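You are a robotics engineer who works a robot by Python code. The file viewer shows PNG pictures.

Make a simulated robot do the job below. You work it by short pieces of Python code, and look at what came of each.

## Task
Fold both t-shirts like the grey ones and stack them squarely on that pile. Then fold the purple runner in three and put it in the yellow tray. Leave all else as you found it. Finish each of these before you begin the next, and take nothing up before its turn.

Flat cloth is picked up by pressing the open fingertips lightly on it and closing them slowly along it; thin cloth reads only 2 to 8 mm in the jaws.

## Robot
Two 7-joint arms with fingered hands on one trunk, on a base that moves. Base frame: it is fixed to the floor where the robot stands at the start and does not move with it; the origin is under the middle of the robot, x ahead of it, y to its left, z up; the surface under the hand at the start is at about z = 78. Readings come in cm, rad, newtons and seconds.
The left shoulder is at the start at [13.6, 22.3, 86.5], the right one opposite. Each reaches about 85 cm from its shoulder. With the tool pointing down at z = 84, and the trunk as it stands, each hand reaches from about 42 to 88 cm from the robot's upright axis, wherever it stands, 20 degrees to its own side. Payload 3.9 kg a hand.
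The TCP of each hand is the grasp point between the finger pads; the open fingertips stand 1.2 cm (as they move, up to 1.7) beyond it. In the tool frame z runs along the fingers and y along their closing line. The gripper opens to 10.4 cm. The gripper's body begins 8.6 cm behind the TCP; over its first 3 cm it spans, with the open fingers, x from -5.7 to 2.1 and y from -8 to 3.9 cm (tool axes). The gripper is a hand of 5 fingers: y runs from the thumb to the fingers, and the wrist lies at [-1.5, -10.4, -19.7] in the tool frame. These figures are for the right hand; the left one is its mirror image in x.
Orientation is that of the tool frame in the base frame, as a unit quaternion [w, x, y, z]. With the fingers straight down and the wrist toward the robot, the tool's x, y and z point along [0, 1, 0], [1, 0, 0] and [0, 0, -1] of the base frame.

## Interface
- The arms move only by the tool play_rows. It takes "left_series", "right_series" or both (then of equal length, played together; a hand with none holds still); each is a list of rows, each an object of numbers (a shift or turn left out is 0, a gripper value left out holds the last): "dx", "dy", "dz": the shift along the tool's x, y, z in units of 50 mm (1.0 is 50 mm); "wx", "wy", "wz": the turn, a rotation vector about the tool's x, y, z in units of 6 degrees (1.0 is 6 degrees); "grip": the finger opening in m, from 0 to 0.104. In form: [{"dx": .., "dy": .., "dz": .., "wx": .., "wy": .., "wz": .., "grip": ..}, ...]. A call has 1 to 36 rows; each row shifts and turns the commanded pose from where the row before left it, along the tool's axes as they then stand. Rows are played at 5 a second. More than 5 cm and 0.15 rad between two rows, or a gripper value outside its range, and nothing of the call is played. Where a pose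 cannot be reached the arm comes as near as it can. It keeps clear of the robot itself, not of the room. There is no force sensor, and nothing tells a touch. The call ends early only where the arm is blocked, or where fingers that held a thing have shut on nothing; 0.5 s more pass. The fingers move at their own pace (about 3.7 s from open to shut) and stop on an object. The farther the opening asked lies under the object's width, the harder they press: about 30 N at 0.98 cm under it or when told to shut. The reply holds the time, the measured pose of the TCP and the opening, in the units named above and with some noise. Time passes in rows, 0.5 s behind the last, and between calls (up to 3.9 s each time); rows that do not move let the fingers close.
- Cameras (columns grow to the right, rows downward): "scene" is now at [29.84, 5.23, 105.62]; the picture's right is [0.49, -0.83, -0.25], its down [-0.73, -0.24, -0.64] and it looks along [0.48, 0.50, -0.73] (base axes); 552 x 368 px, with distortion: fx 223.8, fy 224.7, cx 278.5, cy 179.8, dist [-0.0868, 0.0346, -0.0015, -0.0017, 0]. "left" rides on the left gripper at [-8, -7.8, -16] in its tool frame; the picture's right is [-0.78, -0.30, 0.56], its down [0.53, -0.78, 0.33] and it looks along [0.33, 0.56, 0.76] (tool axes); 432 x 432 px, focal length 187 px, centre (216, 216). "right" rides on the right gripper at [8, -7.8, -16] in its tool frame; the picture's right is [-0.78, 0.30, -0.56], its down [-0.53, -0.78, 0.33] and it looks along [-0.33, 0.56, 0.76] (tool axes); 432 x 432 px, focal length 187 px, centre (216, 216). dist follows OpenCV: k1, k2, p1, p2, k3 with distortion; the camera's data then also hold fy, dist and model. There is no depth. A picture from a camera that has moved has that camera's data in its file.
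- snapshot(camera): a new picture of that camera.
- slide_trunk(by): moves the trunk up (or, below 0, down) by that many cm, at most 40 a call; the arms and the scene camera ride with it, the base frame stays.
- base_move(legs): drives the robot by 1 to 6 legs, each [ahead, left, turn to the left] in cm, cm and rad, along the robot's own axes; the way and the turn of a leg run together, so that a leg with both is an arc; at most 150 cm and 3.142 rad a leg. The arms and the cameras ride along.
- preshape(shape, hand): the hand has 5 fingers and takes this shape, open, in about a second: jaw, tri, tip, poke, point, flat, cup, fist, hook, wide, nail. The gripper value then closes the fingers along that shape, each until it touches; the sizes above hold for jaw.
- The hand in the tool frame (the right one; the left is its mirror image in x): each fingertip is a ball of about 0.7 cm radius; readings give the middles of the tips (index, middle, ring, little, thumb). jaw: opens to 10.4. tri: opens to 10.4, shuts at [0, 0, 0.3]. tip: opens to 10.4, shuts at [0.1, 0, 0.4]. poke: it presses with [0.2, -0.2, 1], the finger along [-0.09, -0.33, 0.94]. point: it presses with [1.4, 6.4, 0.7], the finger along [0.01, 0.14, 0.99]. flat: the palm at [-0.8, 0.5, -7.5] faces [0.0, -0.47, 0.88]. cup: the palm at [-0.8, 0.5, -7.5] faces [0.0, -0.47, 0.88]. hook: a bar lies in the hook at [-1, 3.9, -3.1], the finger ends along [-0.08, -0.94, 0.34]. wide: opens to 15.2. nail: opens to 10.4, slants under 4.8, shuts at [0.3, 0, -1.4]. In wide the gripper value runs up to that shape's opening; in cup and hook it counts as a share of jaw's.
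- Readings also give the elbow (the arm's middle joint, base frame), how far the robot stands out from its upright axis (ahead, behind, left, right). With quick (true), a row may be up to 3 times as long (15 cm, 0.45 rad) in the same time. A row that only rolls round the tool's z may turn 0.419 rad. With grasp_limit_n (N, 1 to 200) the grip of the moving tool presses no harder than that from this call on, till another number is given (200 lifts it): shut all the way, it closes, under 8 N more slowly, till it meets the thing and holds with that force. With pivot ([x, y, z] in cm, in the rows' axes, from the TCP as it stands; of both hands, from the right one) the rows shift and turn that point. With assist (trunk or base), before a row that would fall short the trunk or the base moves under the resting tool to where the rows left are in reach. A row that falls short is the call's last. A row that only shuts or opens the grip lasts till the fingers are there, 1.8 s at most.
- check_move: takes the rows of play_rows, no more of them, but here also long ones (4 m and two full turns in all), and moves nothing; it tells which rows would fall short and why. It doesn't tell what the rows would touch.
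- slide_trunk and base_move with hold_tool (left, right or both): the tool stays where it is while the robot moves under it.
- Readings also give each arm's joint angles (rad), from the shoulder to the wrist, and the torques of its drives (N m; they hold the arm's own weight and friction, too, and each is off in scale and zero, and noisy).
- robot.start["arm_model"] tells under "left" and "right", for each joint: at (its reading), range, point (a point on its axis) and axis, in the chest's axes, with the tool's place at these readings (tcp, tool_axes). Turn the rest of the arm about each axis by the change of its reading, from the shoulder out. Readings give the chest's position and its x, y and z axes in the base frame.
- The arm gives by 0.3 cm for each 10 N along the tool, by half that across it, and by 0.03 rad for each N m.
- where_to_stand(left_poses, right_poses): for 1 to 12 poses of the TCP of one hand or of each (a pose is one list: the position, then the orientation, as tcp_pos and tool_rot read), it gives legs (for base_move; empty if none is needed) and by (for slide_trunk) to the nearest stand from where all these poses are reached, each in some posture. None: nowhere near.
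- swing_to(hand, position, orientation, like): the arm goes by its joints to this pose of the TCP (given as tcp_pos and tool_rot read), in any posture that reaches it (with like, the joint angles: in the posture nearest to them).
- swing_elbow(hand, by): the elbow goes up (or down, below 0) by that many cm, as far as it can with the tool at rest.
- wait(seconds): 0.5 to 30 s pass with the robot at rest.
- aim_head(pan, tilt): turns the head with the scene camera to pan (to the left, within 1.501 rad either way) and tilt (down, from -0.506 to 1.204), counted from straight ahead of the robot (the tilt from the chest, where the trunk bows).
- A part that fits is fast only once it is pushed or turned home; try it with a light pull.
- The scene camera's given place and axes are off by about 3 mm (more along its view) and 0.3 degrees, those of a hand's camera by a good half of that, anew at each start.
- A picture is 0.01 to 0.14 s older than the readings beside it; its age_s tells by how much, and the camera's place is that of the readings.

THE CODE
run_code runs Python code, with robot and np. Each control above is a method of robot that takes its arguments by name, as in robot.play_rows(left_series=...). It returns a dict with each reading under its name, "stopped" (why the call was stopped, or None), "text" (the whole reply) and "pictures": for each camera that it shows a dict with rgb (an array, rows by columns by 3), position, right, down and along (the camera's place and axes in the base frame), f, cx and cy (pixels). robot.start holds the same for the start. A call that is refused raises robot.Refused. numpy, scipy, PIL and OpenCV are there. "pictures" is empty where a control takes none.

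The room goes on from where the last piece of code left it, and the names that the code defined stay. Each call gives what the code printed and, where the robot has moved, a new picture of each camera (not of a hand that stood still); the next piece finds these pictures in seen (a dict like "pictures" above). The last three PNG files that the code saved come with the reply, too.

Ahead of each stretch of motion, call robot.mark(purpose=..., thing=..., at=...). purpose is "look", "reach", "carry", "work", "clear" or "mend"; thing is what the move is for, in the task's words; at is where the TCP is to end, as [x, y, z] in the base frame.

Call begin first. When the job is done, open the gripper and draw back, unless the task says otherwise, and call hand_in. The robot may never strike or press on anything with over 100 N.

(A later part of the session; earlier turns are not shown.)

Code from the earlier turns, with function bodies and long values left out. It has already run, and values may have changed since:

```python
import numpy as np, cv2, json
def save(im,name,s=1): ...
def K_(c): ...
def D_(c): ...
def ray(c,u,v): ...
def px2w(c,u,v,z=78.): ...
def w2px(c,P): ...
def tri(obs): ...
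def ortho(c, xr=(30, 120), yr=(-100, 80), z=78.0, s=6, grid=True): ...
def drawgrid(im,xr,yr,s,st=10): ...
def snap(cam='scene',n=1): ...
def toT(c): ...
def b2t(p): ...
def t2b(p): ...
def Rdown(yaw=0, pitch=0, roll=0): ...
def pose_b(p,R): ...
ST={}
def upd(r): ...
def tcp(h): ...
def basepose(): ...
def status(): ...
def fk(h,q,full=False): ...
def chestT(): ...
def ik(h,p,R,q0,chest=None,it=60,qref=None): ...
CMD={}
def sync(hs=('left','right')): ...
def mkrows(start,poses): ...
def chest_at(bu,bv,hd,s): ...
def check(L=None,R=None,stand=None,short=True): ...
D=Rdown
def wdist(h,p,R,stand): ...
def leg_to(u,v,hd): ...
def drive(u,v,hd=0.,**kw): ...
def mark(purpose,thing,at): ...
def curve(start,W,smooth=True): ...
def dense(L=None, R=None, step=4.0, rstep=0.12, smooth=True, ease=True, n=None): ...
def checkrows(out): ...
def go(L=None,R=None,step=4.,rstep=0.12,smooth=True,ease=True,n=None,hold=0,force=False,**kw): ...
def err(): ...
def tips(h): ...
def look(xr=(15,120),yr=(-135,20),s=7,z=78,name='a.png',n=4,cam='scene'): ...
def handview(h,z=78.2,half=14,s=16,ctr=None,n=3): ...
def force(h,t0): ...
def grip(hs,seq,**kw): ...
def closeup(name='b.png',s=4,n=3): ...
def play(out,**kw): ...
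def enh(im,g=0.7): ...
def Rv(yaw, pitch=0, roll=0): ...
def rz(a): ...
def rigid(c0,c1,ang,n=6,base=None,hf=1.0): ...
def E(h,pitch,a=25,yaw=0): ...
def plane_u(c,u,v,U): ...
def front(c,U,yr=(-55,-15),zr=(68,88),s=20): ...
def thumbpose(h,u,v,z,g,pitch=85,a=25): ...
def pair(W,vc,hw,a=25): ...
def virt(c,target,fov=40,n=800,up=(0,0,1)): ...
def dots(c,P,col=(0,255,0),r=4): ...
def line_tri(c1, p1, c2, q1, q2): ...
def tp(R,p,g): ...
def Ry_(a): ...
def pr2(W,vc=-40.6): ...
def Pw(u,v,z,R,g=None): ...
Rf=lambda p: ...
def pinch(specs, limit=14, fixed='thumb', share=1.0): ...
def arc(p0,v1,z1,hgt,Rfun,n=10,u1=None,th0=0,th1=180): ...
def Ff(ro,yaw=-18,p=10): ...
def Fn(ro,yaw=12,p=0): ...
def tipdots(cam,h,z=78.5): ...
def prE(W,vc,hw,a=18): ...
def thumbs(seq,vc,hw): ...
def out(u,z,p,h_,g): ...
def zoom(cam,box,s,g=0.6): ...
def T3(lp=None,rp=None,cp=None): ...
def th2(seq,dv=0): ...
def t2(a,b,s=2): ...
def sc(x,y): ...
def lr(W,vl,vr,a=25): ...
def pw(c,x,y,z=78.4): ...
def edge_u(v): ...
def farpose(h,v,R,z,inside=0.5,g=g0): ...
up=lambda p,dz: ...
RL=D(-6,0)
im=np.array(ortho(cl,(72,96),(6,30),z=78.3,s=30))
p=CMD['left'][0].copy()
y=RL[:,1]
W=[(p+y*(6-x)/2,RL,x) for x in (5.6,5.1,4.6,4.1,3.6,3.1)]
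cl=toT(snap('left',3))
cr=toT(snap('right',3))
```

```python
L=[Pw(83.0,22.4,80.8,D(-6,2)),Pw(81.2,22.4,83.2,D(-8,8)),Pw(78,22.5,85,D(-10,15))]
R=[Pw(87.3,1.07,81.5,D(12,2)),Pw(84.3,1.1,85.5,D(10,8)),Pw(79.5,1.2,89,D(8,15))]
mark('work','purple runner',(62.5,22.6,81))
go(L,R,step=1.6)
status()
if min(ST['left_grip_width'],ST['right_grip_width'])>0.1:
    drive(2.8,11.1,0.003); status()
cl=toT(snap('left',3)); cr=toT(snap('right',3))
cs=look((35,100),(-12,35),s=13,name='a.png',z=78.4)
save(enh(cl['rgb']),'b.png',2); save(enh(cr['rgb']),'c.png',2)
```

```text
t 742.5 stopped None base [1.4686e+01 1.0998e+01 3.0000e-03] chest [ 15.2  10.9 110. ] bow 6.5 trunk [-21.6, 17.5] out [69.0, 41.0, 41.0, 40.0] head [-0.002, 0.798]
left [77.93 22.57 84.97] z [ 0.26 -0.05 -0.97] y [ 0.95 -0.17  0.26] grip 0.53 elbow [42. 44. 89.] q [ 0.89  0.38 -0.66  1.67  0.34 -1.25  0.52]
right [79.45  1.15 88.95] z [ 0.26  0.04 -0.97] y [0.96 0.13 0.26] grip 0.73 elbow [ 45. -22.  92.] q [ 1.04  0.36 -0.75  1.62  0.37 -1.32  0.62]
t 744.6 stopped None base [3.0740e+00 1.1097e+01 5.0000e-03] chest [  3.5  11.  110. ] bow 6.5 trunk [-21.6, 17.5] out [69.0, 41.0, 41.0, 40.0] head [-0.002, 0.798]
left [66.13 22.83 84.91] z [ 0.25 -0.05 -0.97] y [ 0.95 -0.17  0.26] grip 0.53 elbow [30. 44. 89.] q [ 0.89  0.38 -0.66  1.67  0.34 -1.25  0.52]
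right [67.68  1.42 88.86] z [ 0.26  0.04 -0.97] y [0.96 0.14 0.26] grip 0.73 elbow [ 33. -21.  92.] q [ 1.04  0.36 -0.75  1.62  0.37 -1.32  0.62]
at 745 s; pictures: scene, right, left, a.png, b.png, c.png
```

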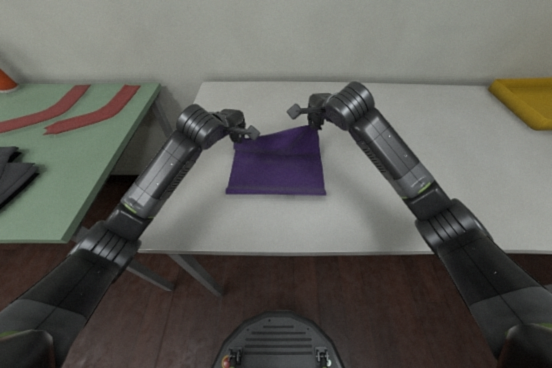

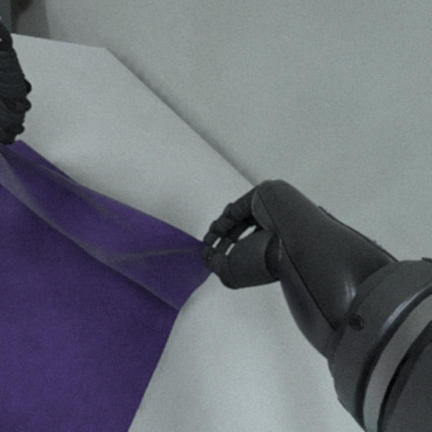

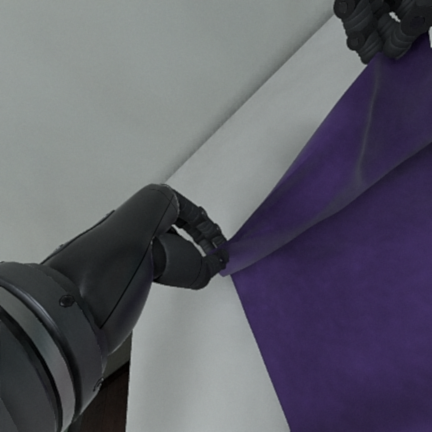

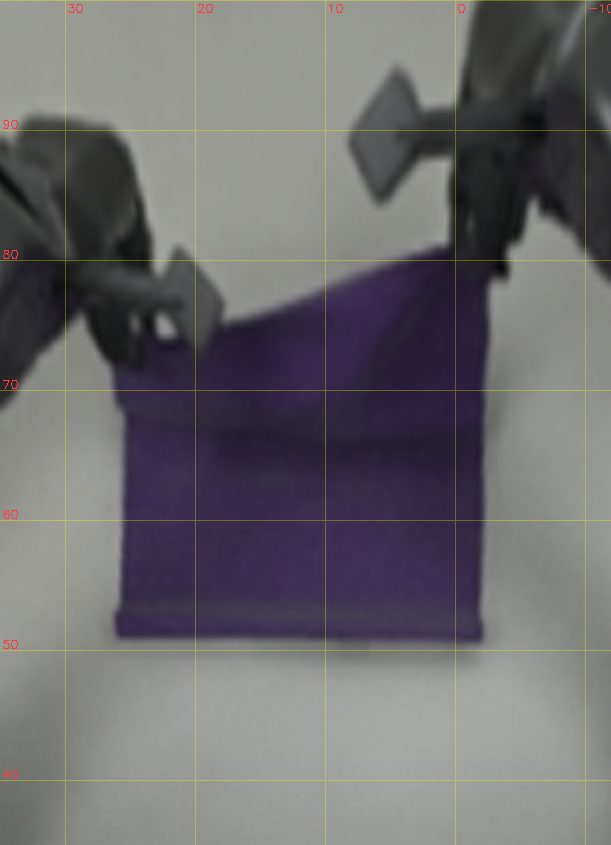

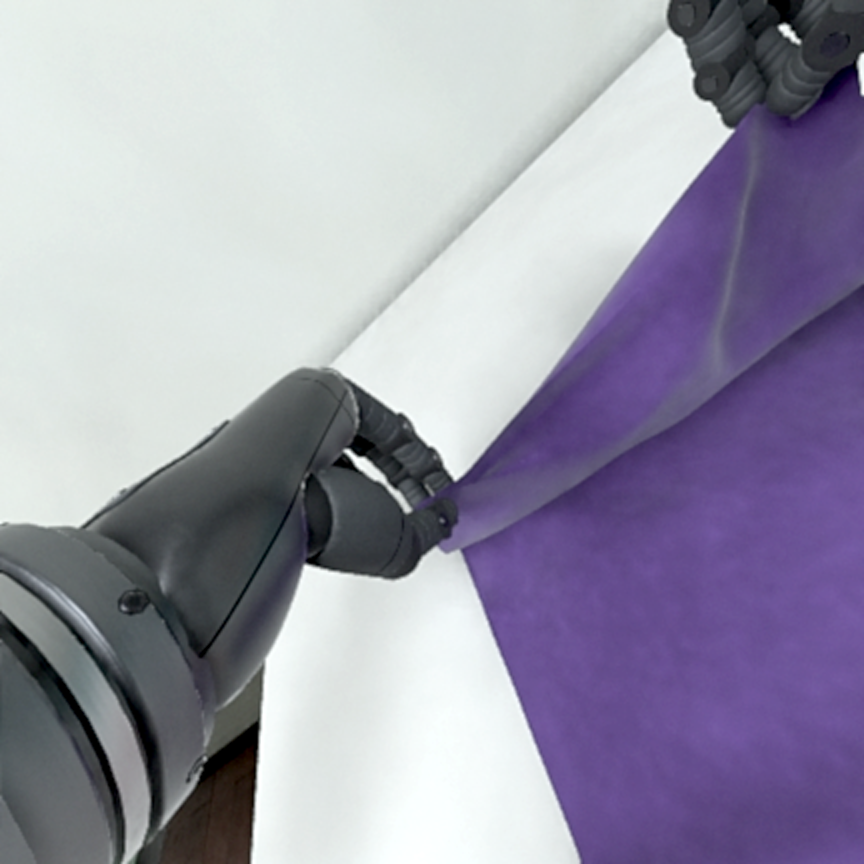

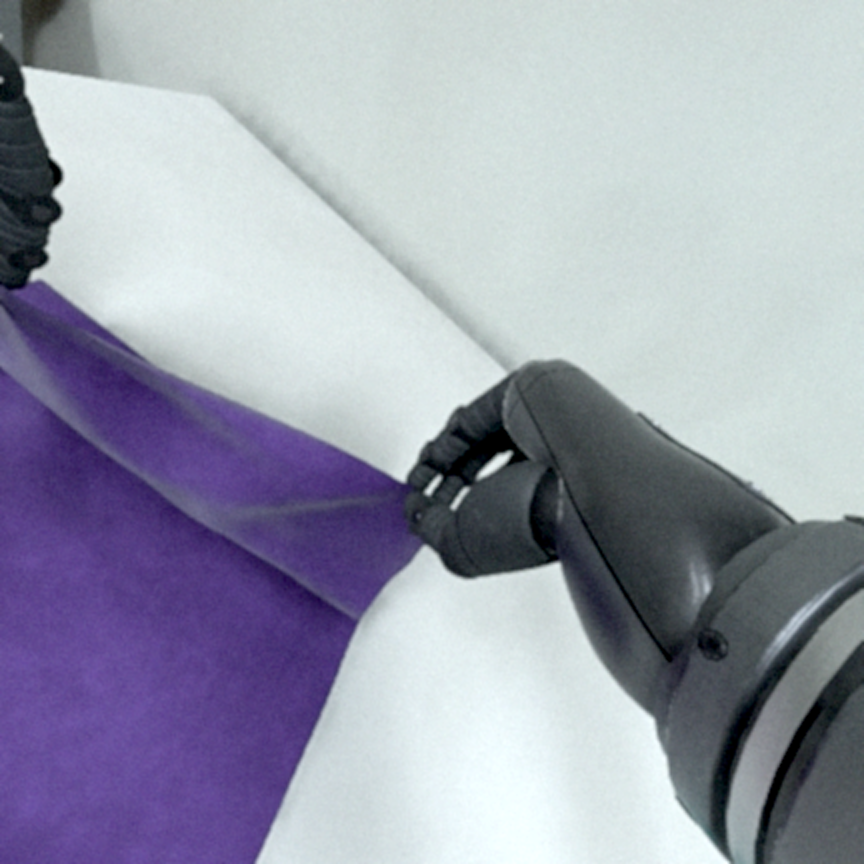

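```python
L=[Pw(64.9,22.8,84.0,D(-11,24)),Pw(63.4,22.8,82.7,D(-12,32)),Pw(62.4,22.8,81.2,D(-13,38))]
R=[Pw(63.2,1.2,87.4,D(7,24)),Pw(59.2,1.0,84.4,D(5,32)),Pw(56.6,0.8,81.2,D(3,38))]
print(check(L,R))
go(L,R,step=1.5)
status()
cl=toT(snap('left',3)); cr=toT(snap('right',3))
cs=look((35,90),(-12,35),s=15,name='a.png',z=78.6)
save(enh(cl['rgb']),'b.png',2); save(enh(cr['rgb']),'c.png',2)
```

```text
every row is in reach
t 747.4 stopped None base [3.0740e+00 1.1097e+01 5.0000e-03] chest [  3.3  11.  110. ] bow 6.4 trunk [-21.6, 17.5] out [62.0, 41.0, 43.0, 44.0] head [-0.002, 0.798]
left [62.36 22.79 81.26] z [ 0.6  -0.14 -0.79] y [ 0.77 -0.18  0.62] grip 0.53 elbow [20. 47. 82.] q [ 0.49  0.45 -0.6   1.87 -0.09 -0.74  0.69]
right [56.56  0.88 81.22] z [ 0.61  0.03 -0.79] y [0.79 0.04 0.61] grip 0.73 elbow [ 19. -26.  83.] q [ 0.48  0.5  -0.83  2.06 -0.44 -1.1   1.05]
at 747 s; pictures: scene, right, left, a.png, b.png, c.png
```

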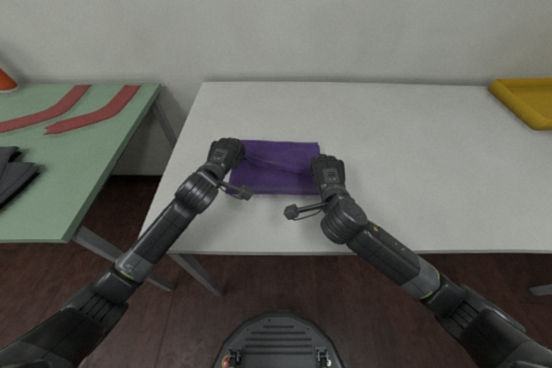

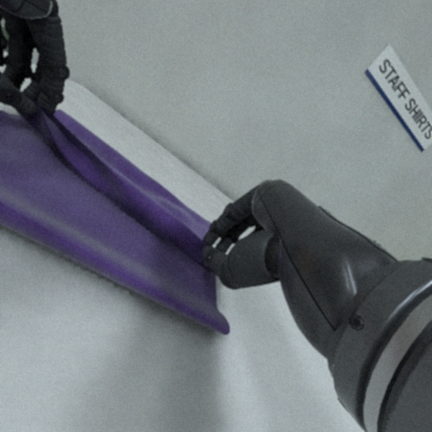

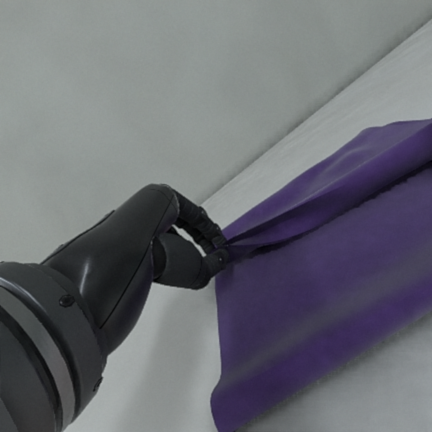

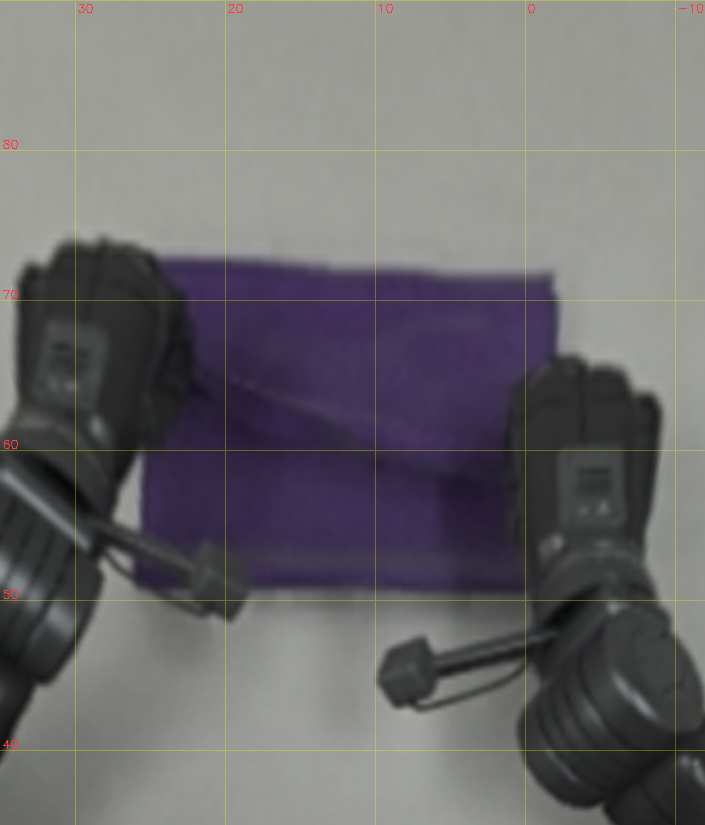

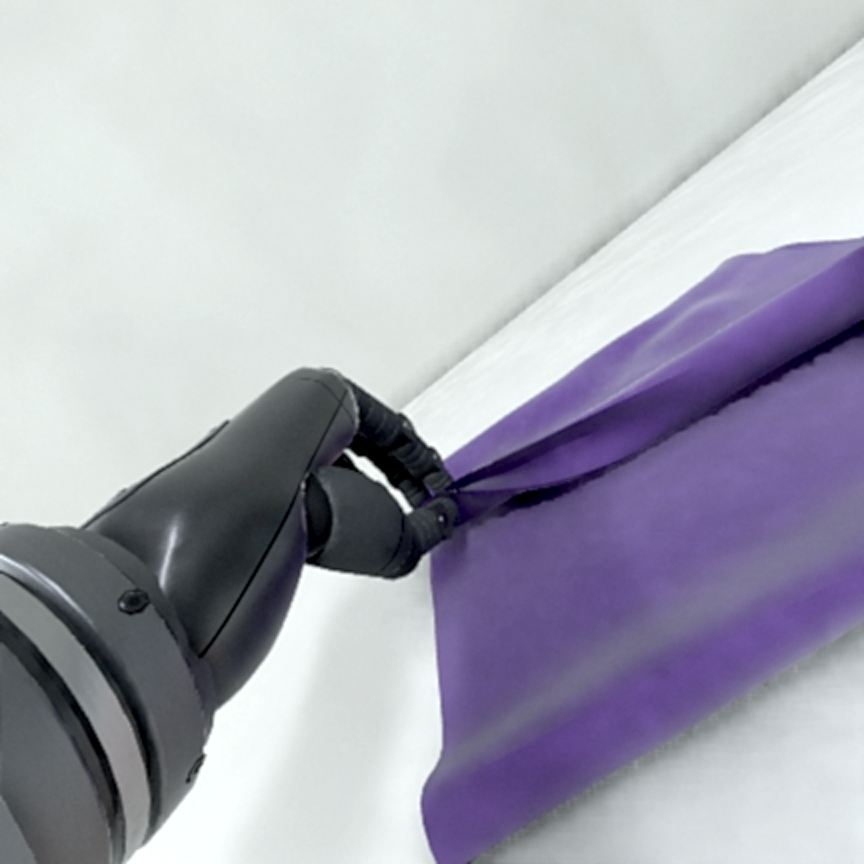

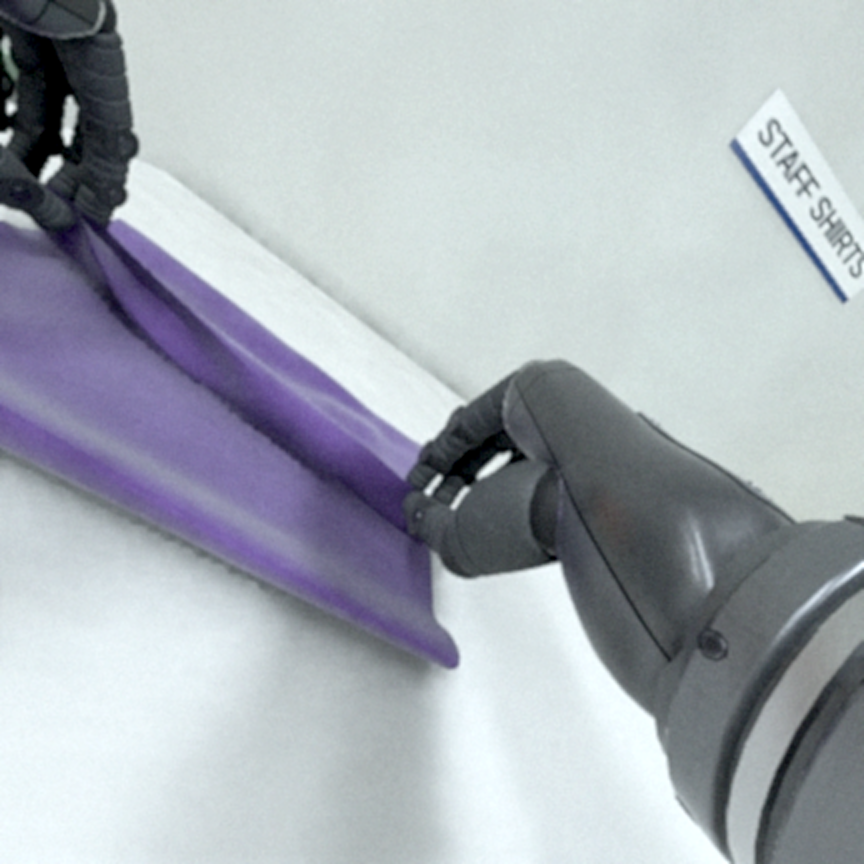

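```python
def rel(h,g):
    p,R0=CMD[h][0].copy(),CMD[h][1]
    y=R0[:,1]
    W=[(p+y*0.25,R0,1.3),(p+y*0.45,R0,g),(p+y*0.45,R0,g)]
    q=p+y*0.45
    for d,dz in ((0.6,0),(1.5,0),(2.5,0.05),(3.5,0.15),(4.5,0.3),(5.5,0.5),(6.5,0.8),(7.5,1.3),(8.5,2.2),(9.2,3.6),(9.6,5)):
        W.append((q+np.array([-d,0,dz]),R0,g))
    return W
L=rel('left',1.7);R=rel('right',1.7)
print(check(L,R))
mark('clear','purple runner',L[-1][0])
try: go(L,R,n=len(L),ease=False,smooth=False)
except RuntimeError as e: print(e); sync()
status()
cl=toT(snap('left',3)); cr=toT(snap('right',3))
cs=look((35,90),(-12,35),s=15,name='a.png',z=78.6)
save(enh(cl['rgb']),'b.png',2); save(enh(cr['rgb']),'c.png',2)
```

```text
every row is in reach
t 751.3 stopped None base [3.0740e+00 1.1097e+01 5.0000e-03] chest [  3.2  11.  110. ] bow 6.3 trunk [-21.6, 17.5] out [54.0, 41.0, 46.0, 45.0] head [-0.002, 0.798]
left [53.18 22.71 86.46] z [ 0.6  -0.14 -0.79] y [ 0.77 -0.18  0.62] grip 1.65 elbow [16. 49. 82.] q [ 0.36  0.53 -0.57  2.26 -0.11 -1.    0.69]
right [47.34  0.88 86.49] z [ 0.61  0.03 -0.79] y [0.79 0.04 0.61] grip 1.65 elbow [ 16. -26.  82.] q [ 0.38  0.52 -0.85  2.42 -0.48 -1.36  0.94]
at 751 s; pictures: scene, right, left, a.png, b.png, c.png
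```

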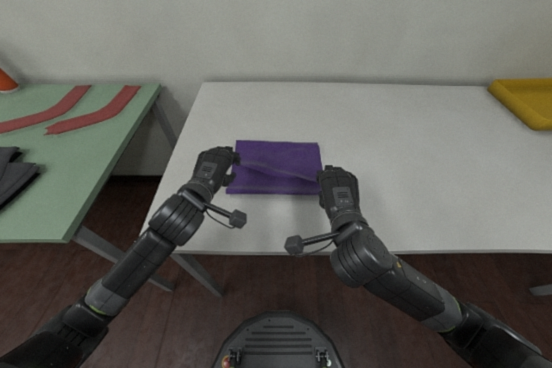

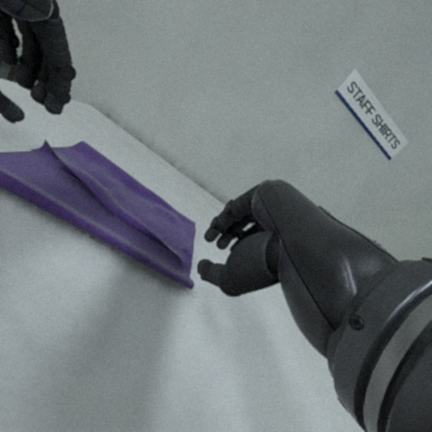

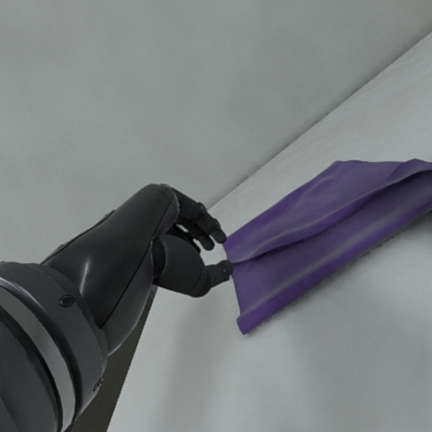

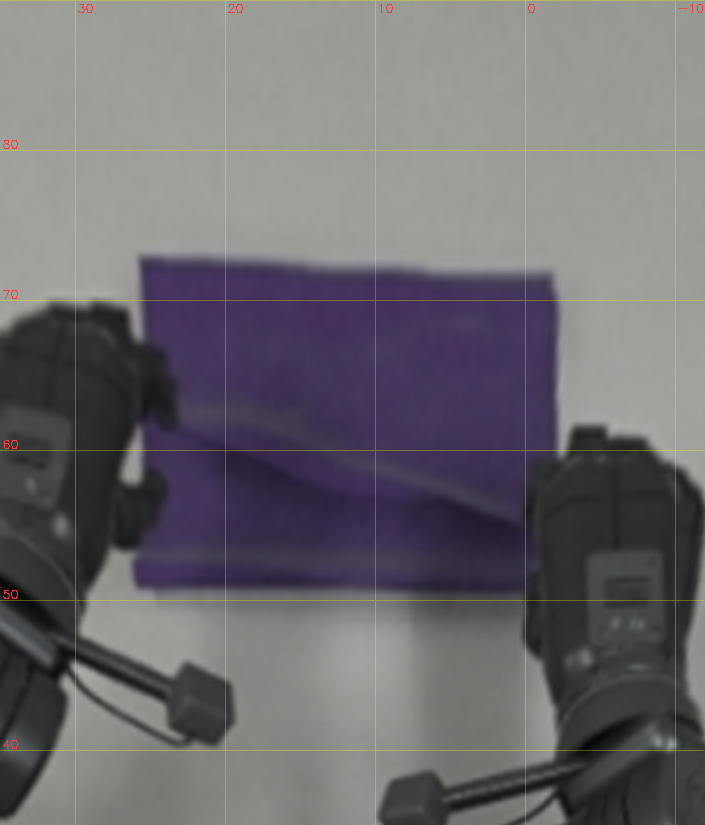

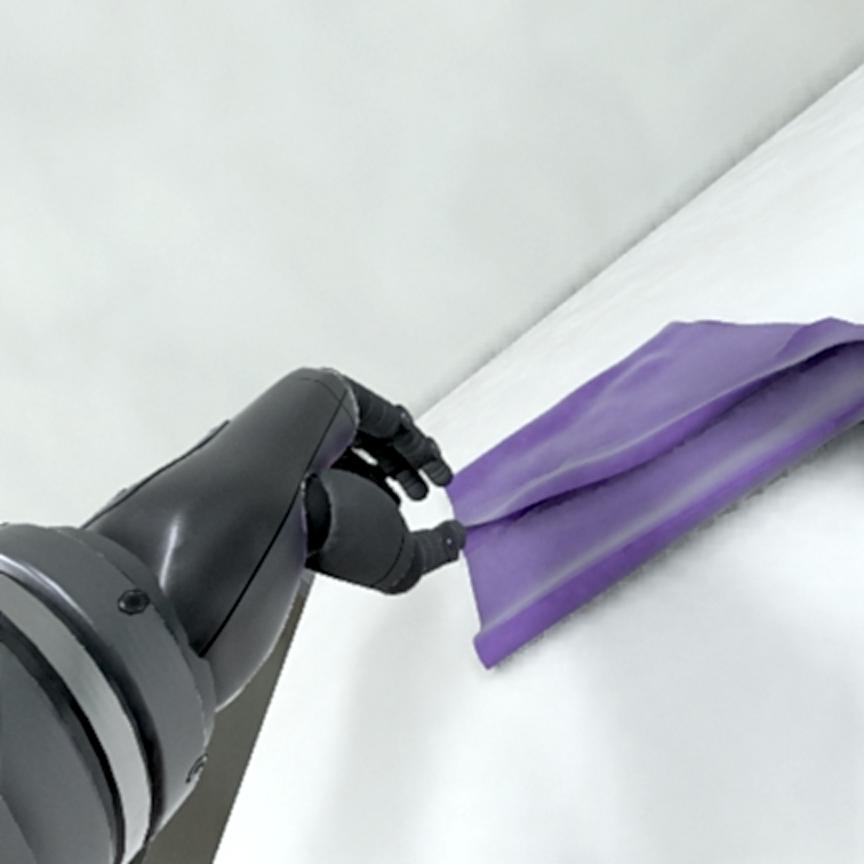

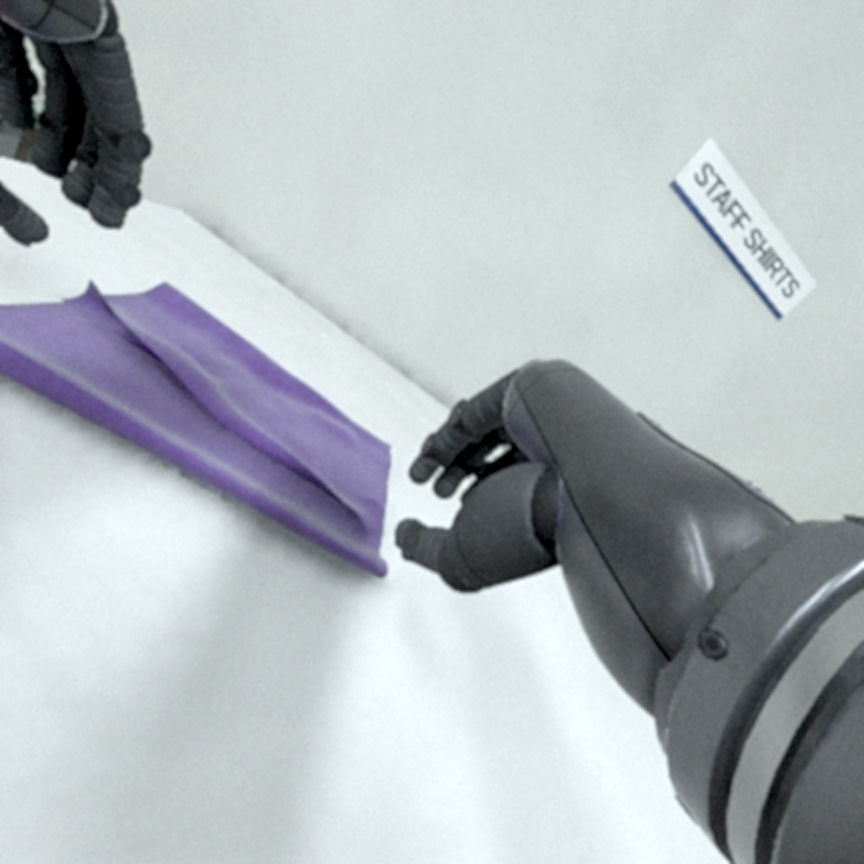

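```python
cs=toT(snap('scene',8)); cl=toT(snap('left',6)); cr=toT(snap('right',6))
def con(im,lo=None,hi=None):
    g=im.astype(float); m=(g[...,2]-g[...,1]>12)
    l=g.sum(2); lo,hi=np.percentile(l[m],[0.5,99.5])
    return np.repeat((np.clip((l-lo)/(hi-lo),0,1)*255).astype(np.uint8)[...,None],3,2)
save(con(cs['rgb'][130:205,215:335]),'a.png',10)
save(con(cl['rgb'][140:345,205:432]),'b.png',5)
save(con(cr['rgb'][125:300,0:210]),'c.png',5.5)
```

```text
at 751 s; pictures: a.png, b.png, c.png
```

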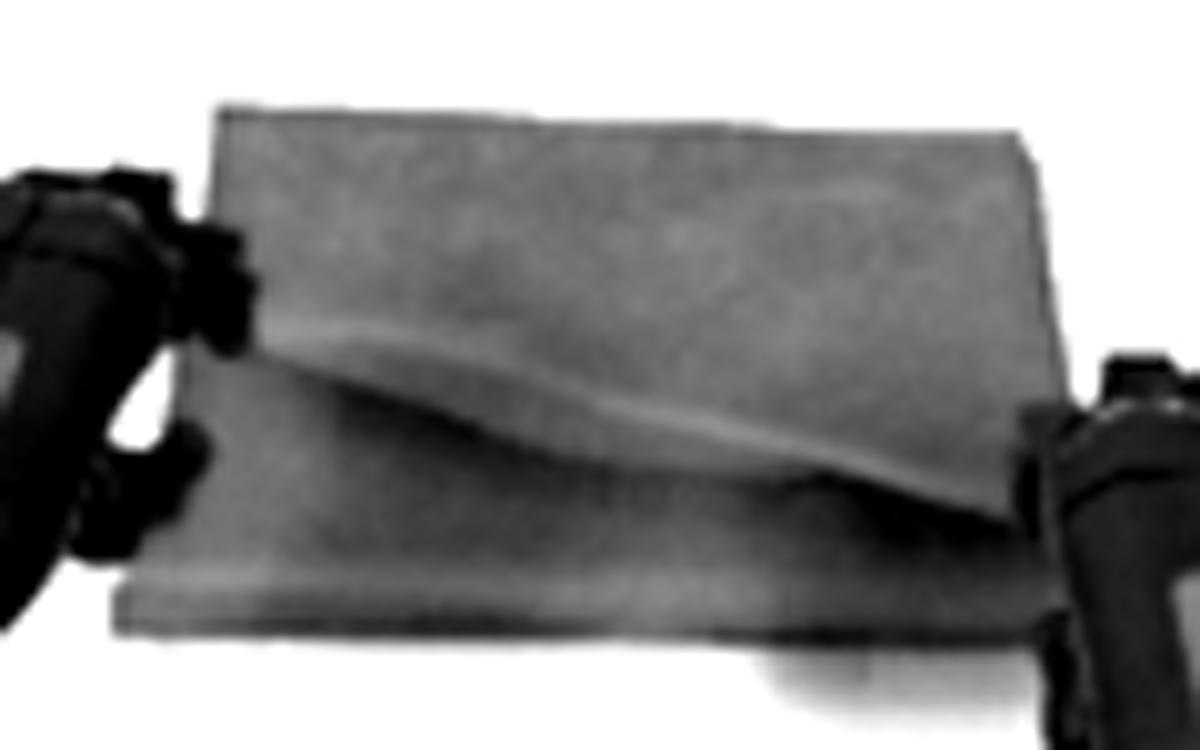

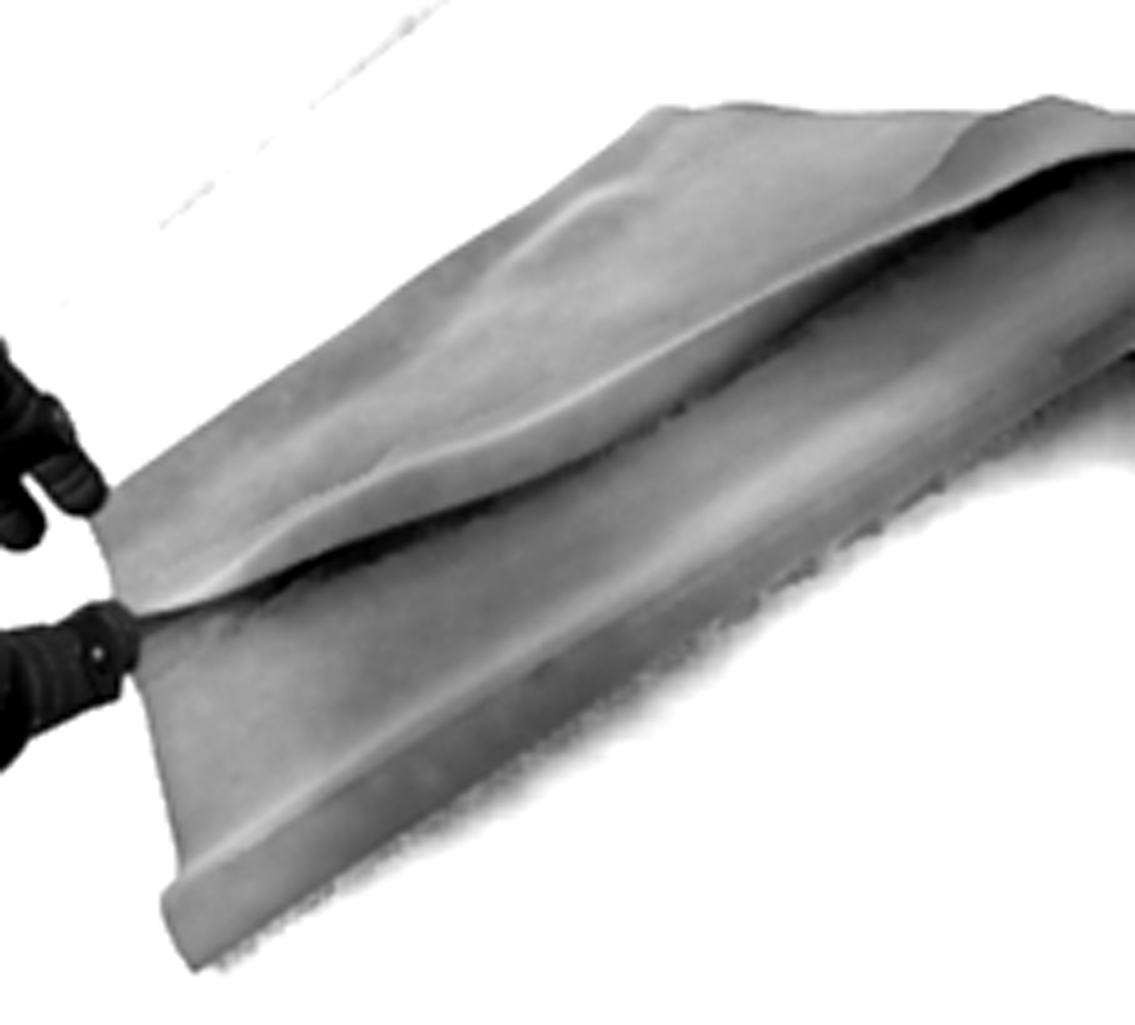

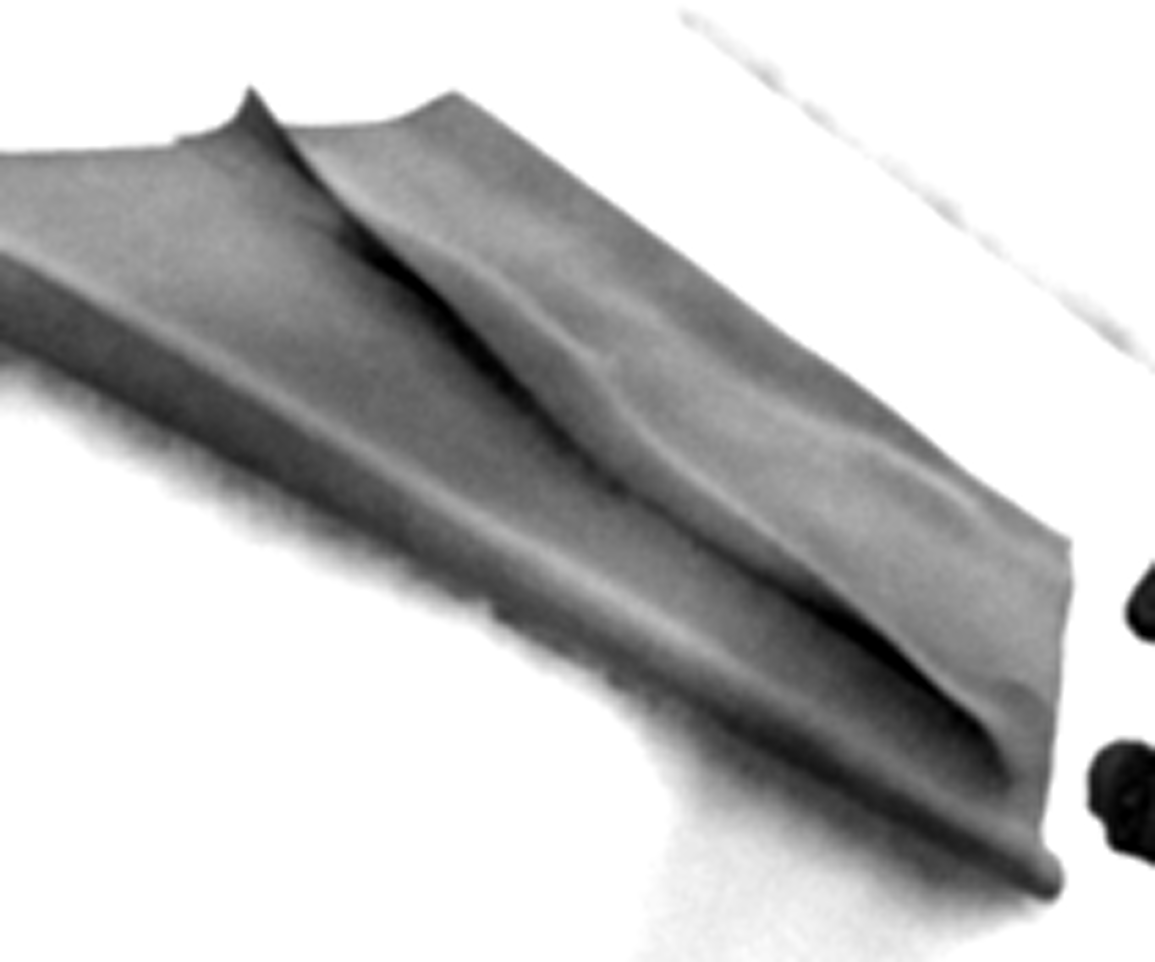

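```python
def plane_v(c,x,y,V):
    a=np.array(c['position'],float); b=np.ravel(px2w(c,x,y,60.)); return a+(b-a)*(V-a[1])/(b[1]-a[1])
def Rr(x,y): return (cr,x/5.5-.4,125+y/5.5-.4)
def Lc(x,y): return (cl,205+x/5-.4,140+y/5-.4)
def Sc(x,y): return (cs,215+x/10-.45,130+y/10-.45)
for nm,pt in (('peak',(252,88)),('mid',(228,122)),('step',(178,138)),('foot',(290,125)),('flat',(390,120)),('farcorner',(455,92)),('out',(60,152))):
    print(nm,[np.round(plane_v(*Rr(*pt),V),1) for V in (24.5,25.5)])
print('near L corner',tri([Sc(115,632),Lc(195,970)]))
print('far L',tri([Sc(218,106),Rr(455,92)])); print('far R',tri([Sc(1018,132),Rr(1070,540),Lc(660,108)]))
print('near R',np.round(px2w(*Rr(1050,898),78.2),1))
# match the bright ridge line and the band's lower boundary between scene and hand cameras
def match(A,ca,B,cb):
    out=[]
    Bd=np.array([np.interp(np.linspace(0,len(B)-1,200),np.arange(len(B)),np.array(B)[:,k]) for k in (0,1)]).T
    for a in A:
        best=min(((np.abs(np.concatenate(r[1])).sum(),r[0]) for r in (tri([ca(*a),cb(*b)]) for b in Bd[::3])),key=lambda t:t[0])
        out.append(np.r_[np.round(best[1],1),round(best[0],1)])
    return np.array(out)
ridgeS=[(260,335),(370,330),(480,350),(600,400),(750,440),(850,470),(1000,515)]
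lowS=[(260,352),(340,385),(450,420),(560,462),(700,476),(810,472),(900,492),(1010,525)]
ridgeR=[(252,88),(320,180),(400,235),(490,280),(590,370),(650,445),(800,570),(900,655),(990,730)]
lowR=[(252,88),(320,185),(400,260),(500,370),(600,470),(720,550),(820,595),(900,660),(985,735),(1010,780)]
ridgeL=[(130,610),(230,570),(300,510),(400,465),(560,400),(800,270),(1050,165)]
lowL=[(135,615),(230,590),(330,555),(560,470),(720,370),(830,280),(950,215),(1050,165),(1130,148)]
print(match(ridgeS,Sc,ridgeR,Rr));print(match(ridgeS,Sc,ridgeL,Lc));print(match(lowS,Sc,lowR,Rr));print(match(lowS,Sc,lowL,Lc))
```

```text
peak [array([60. , 24.5, 80.8]), array([61.8, 25.5, 80. ])]
mid [array([59.8, 24.5, 79.8]), array([61.5, 25.5, 78.9])]
step [array([58.5, 24.5, 79.4]), array([60.1, 25.5, 78.5])]
foot [array([61.9, 24.5, 79.6]), array([63.8, 25.5, 78.7])]
flat [array([66.1, 24.5, 79.6]), array([68.2, 25.5, 78.7])]
farcorner [array([68.7, 24.5, 80.6]), array([71. , 25.5, 79.8])]
out [array([55.6, 24.5, 79.3]), array([57. , 25.5, 78.3])]
near L corner (array([51.20520003, 26.0265903 , 78.22051704]), [array([-0.4,  0.3]), array([ 0.5, -1.4])])
far L (array([71.11282188, 25.32301736, 79.81790692]), [array([-0.5,  0.4]), array([1.4, 0.4])])
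far R (array([71.31902384, -1.56454176, 78.67639638]), [array([0.1, 0.1]), array([ 0.2, -0.1]), array([-0.2,  0.2])])
near R [51.2 -2.2 78.2]
[[62.1 22.9 78.7  0.7]
 [62.4 19.5 78.6  0.7]
 [61.6 16.1 78.6  0.4]
 [60.  12.3 78.1  1.2]
 [58.2  7.7 78.4  1.2]
 [56.8  5.  78.8  0.2]
 [54.8  0.8 79.2  0.9]]
[[ 60.9  22.6  80.1   0.4]
 [ 61.9  19.5  79.2   0.7]
 [ 61.   16.   79.2   0.3]
 [ 59.   12.4  79.3   1. ]
 [ 57.1   7.9  79.7   0.5]
 [ 36.   12.7  98.4   nan]
 [ 31.5  11.4 101.8   nan]]
[[61.2 22.8 78.9  0.1]
 [59.6 20.1 79.3  0.3]
 [58.7 16.8 78.7  0.1]
 [57.2 13.5 78.6  0.5]
 [56.6  9.5 78.6  1.6]
 [56.6  6.1 78.9  0.2]
 [55.8  3.5 79.   0.1]
 [54.7  0.4 78.8  0. ]]
[[ 60.3  22.6  79.9   0.4]
 [ 59.3  20.1  79.6   0.5]
 [ 58.3  16.8  79.1   0. ]
 [ 56.7  13.4  79.1   0.5]
 [ 56.8   9.4  78.6   1.3]
 [ 37.1  13.1  97.5   nan]
 [ 34.1  12.2  99.8   nan]
 [ 30.9  11.3 102.2   nan]]
at 751 s; pictures: none, as the robot has not moved
```

```python
L=[Pw(56,23.5,86,D(-16,0),2.0)];R=[Pw(53,0.5,86,D(16,0),2.0)]
mark('reach','purple runner',L[-1][0])
print(check(L,R))
go(L,R,step=2)
status()
cs=toT(snap('scene',6)); cl=toT(snap('left',6)); cr=toT(snap('right',6))
save(np.hstack([con(np.array(ortho(c,(46,76),(-6,30),z=79,s=20,grid=False))) for c in (cl,cr)]),'a.png')
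save(con(cl['rgb']),'b.png',2.5); save(con(cr['rgb']),'c.png',2.5)
```

```text
every row is in reach
t 753.3 stopped None base [3.0740e+00 1.1097e+01 5.0000e-03] chest [  3.4  11.  110. ] bow 6.4 trunk [-21.6, 17.5] out [59.0, 41.0, 42.0, 42.0] head [-0.002, 0.798]
left [56.06 23.47 85.98] z [ 0.  0. -1.] y [ 0.96 -0.28  0.  ] grip 1.93 elbow [29. 46. 89.] q [ 0.87  0.43 -0.6   1.91  0.57 -1.64  0.47]
right [53.04  0.56 85.99] z [-0.  0. -1.] y [ 0.96  0.28 -0.  ] grip 1.89 elbow [ 29. -24.  88.] q [ 0.84  0.43 -0.64  2.02  0.55 -1.7   0.56]
at 753 s; pictures: scene, right, left, a.png, b.png, c.png
```

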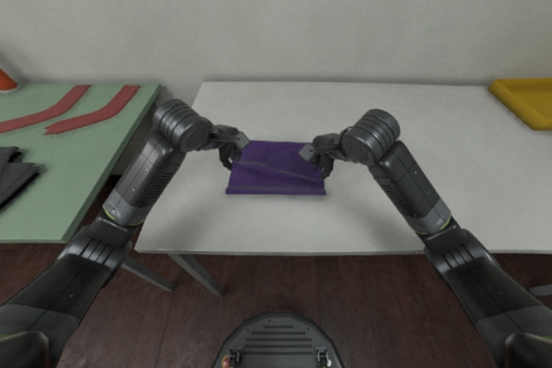

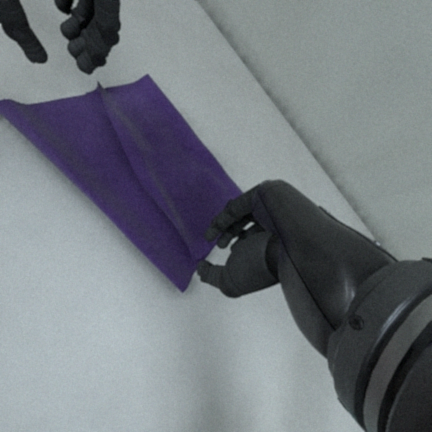

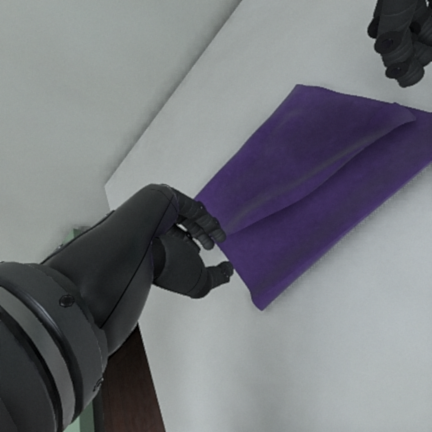

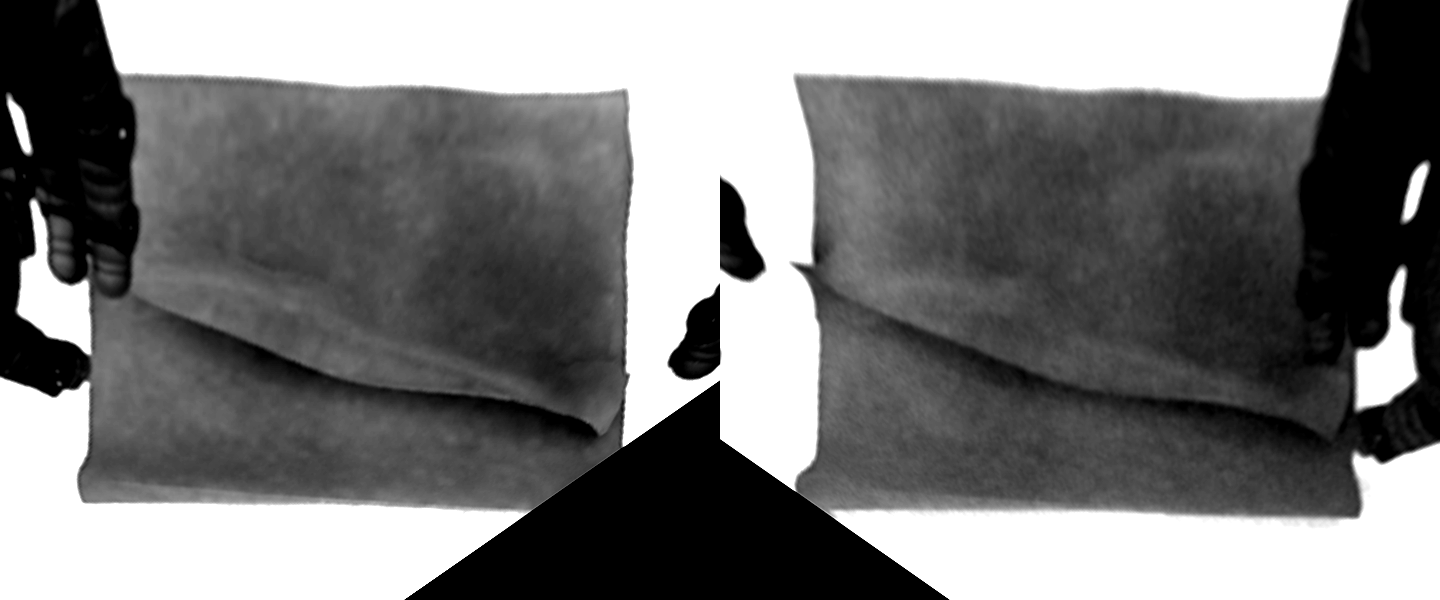

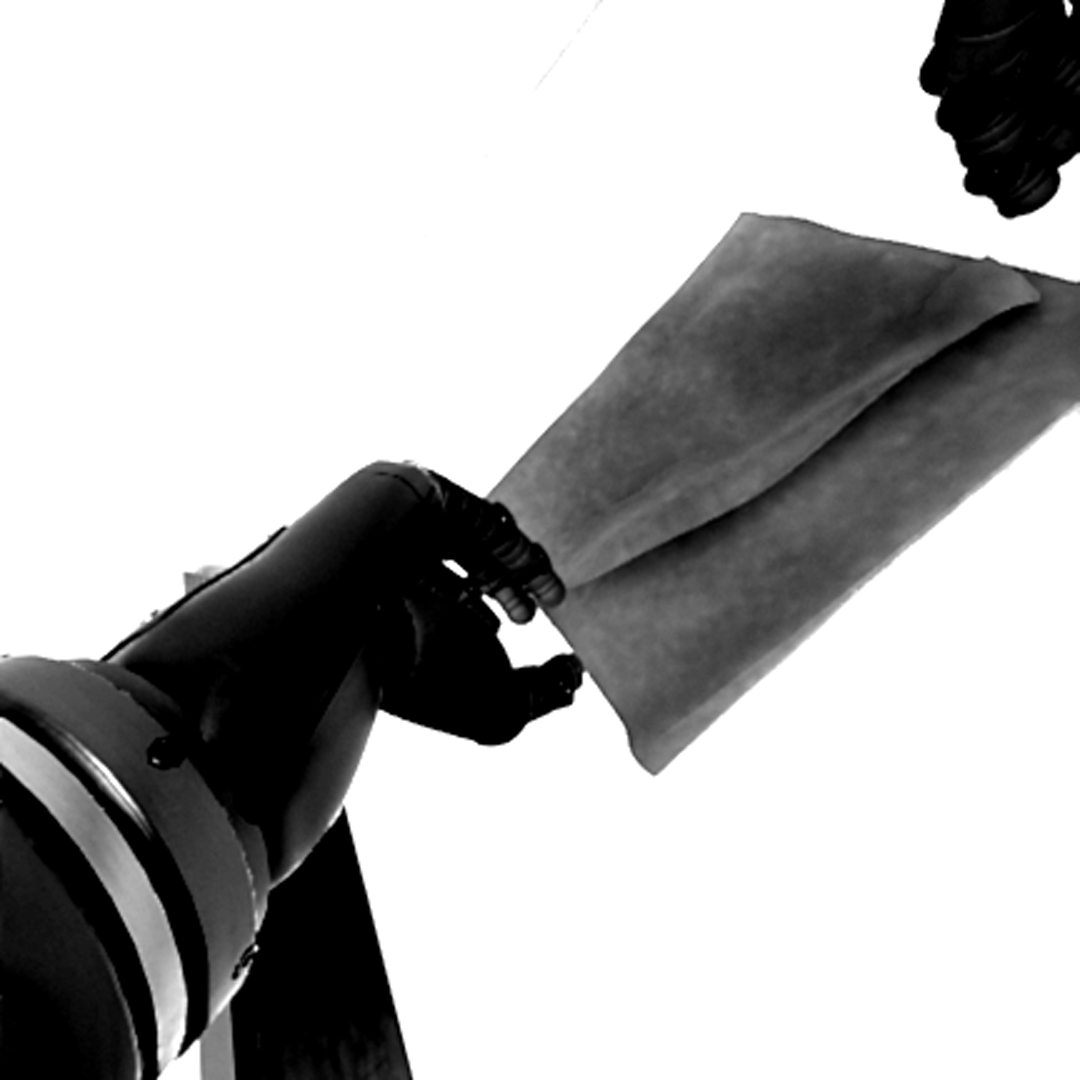

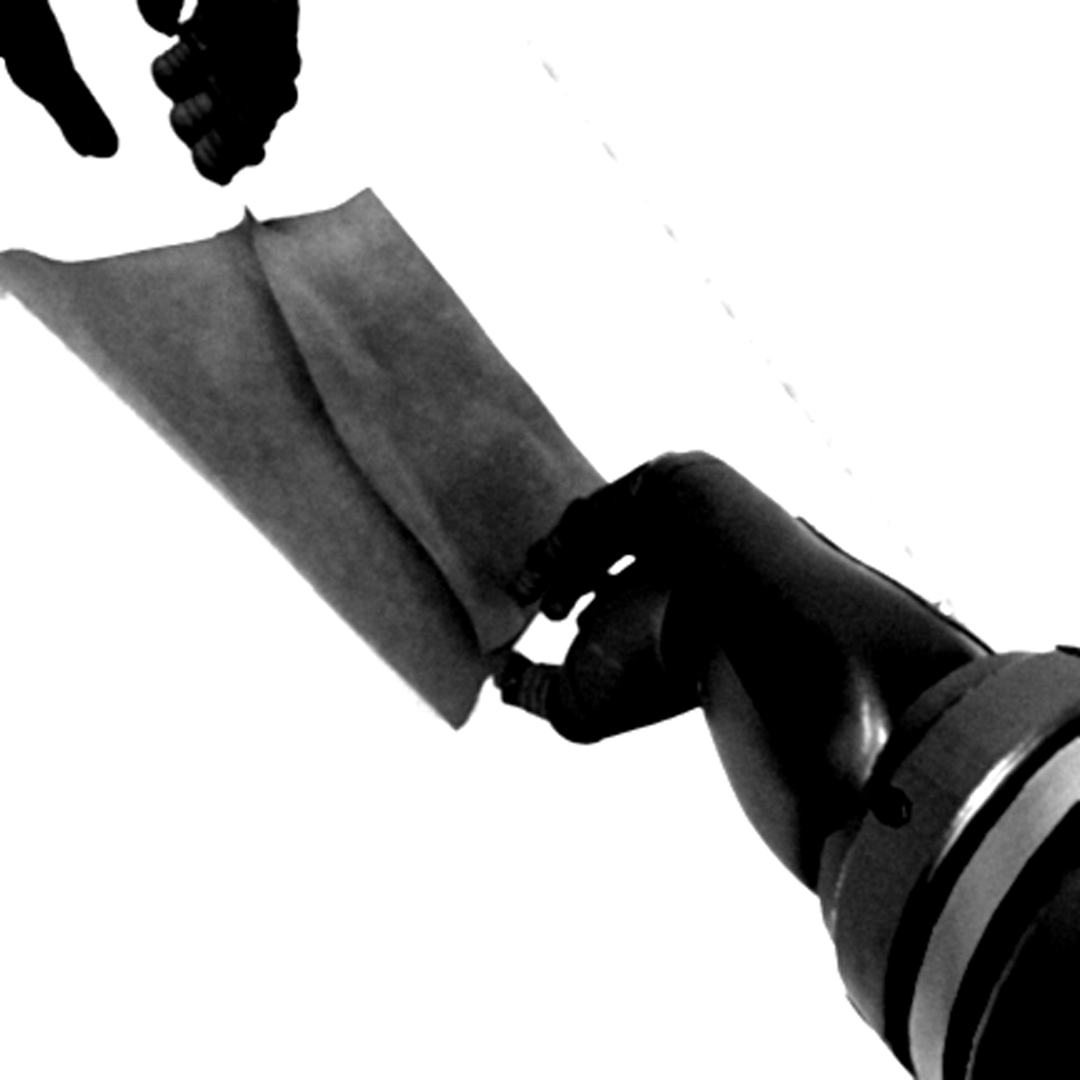

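```python
def Rr(x,y): return (cr,x/2.5-.3,y/2.5-.3)
save(con(cr['rgb'][65:125,70:160]),'a.png',12)
save(enh(cr['rgb'][65:125,70:160]),'b.png',12)
save(con(cl['rgb'][85:145,350:432]),'c.png',12)
for nm,pt in (('peak',(247,206)),('step',(216,235)),('foot',(270,222))):
    print(nm,[np.round(plane_v(*Rr(*pt),V),1) for V in (23.5,24,24.5,25,25.5)])
print(cr['position'],cl['position'])
```

```text
peak [array([60.2, 23.5, 82.3]), array([60.6, 24. , 81.7]), array([61.1, 24.5, 81.1]), array([61.6, 25. , 80.6]), array([62.1, 25.5, 80. ])]
step [array([58.6, 23.5, 80.9]), array([59. , 24. , 80.3]), array([59.5, 24.5, 79.7]), array([59.9, 25. , 79.1]), array([60.3, 25.5, 78.5])]
foot [array([61.6, 23.5, 81.1]), array([62.1, 24. , 80.5]), array([62.7, 24.5, 79.9]), array([63.2, 25. , 79.3]), array([63.7, 25.5, 78.7])]
[ 43.44458567   5.98067524 102.03      ] [ 46.34299705  17.89466749 101.92      ]
at 753 s; pictures: a.png, b.png, c.png
```

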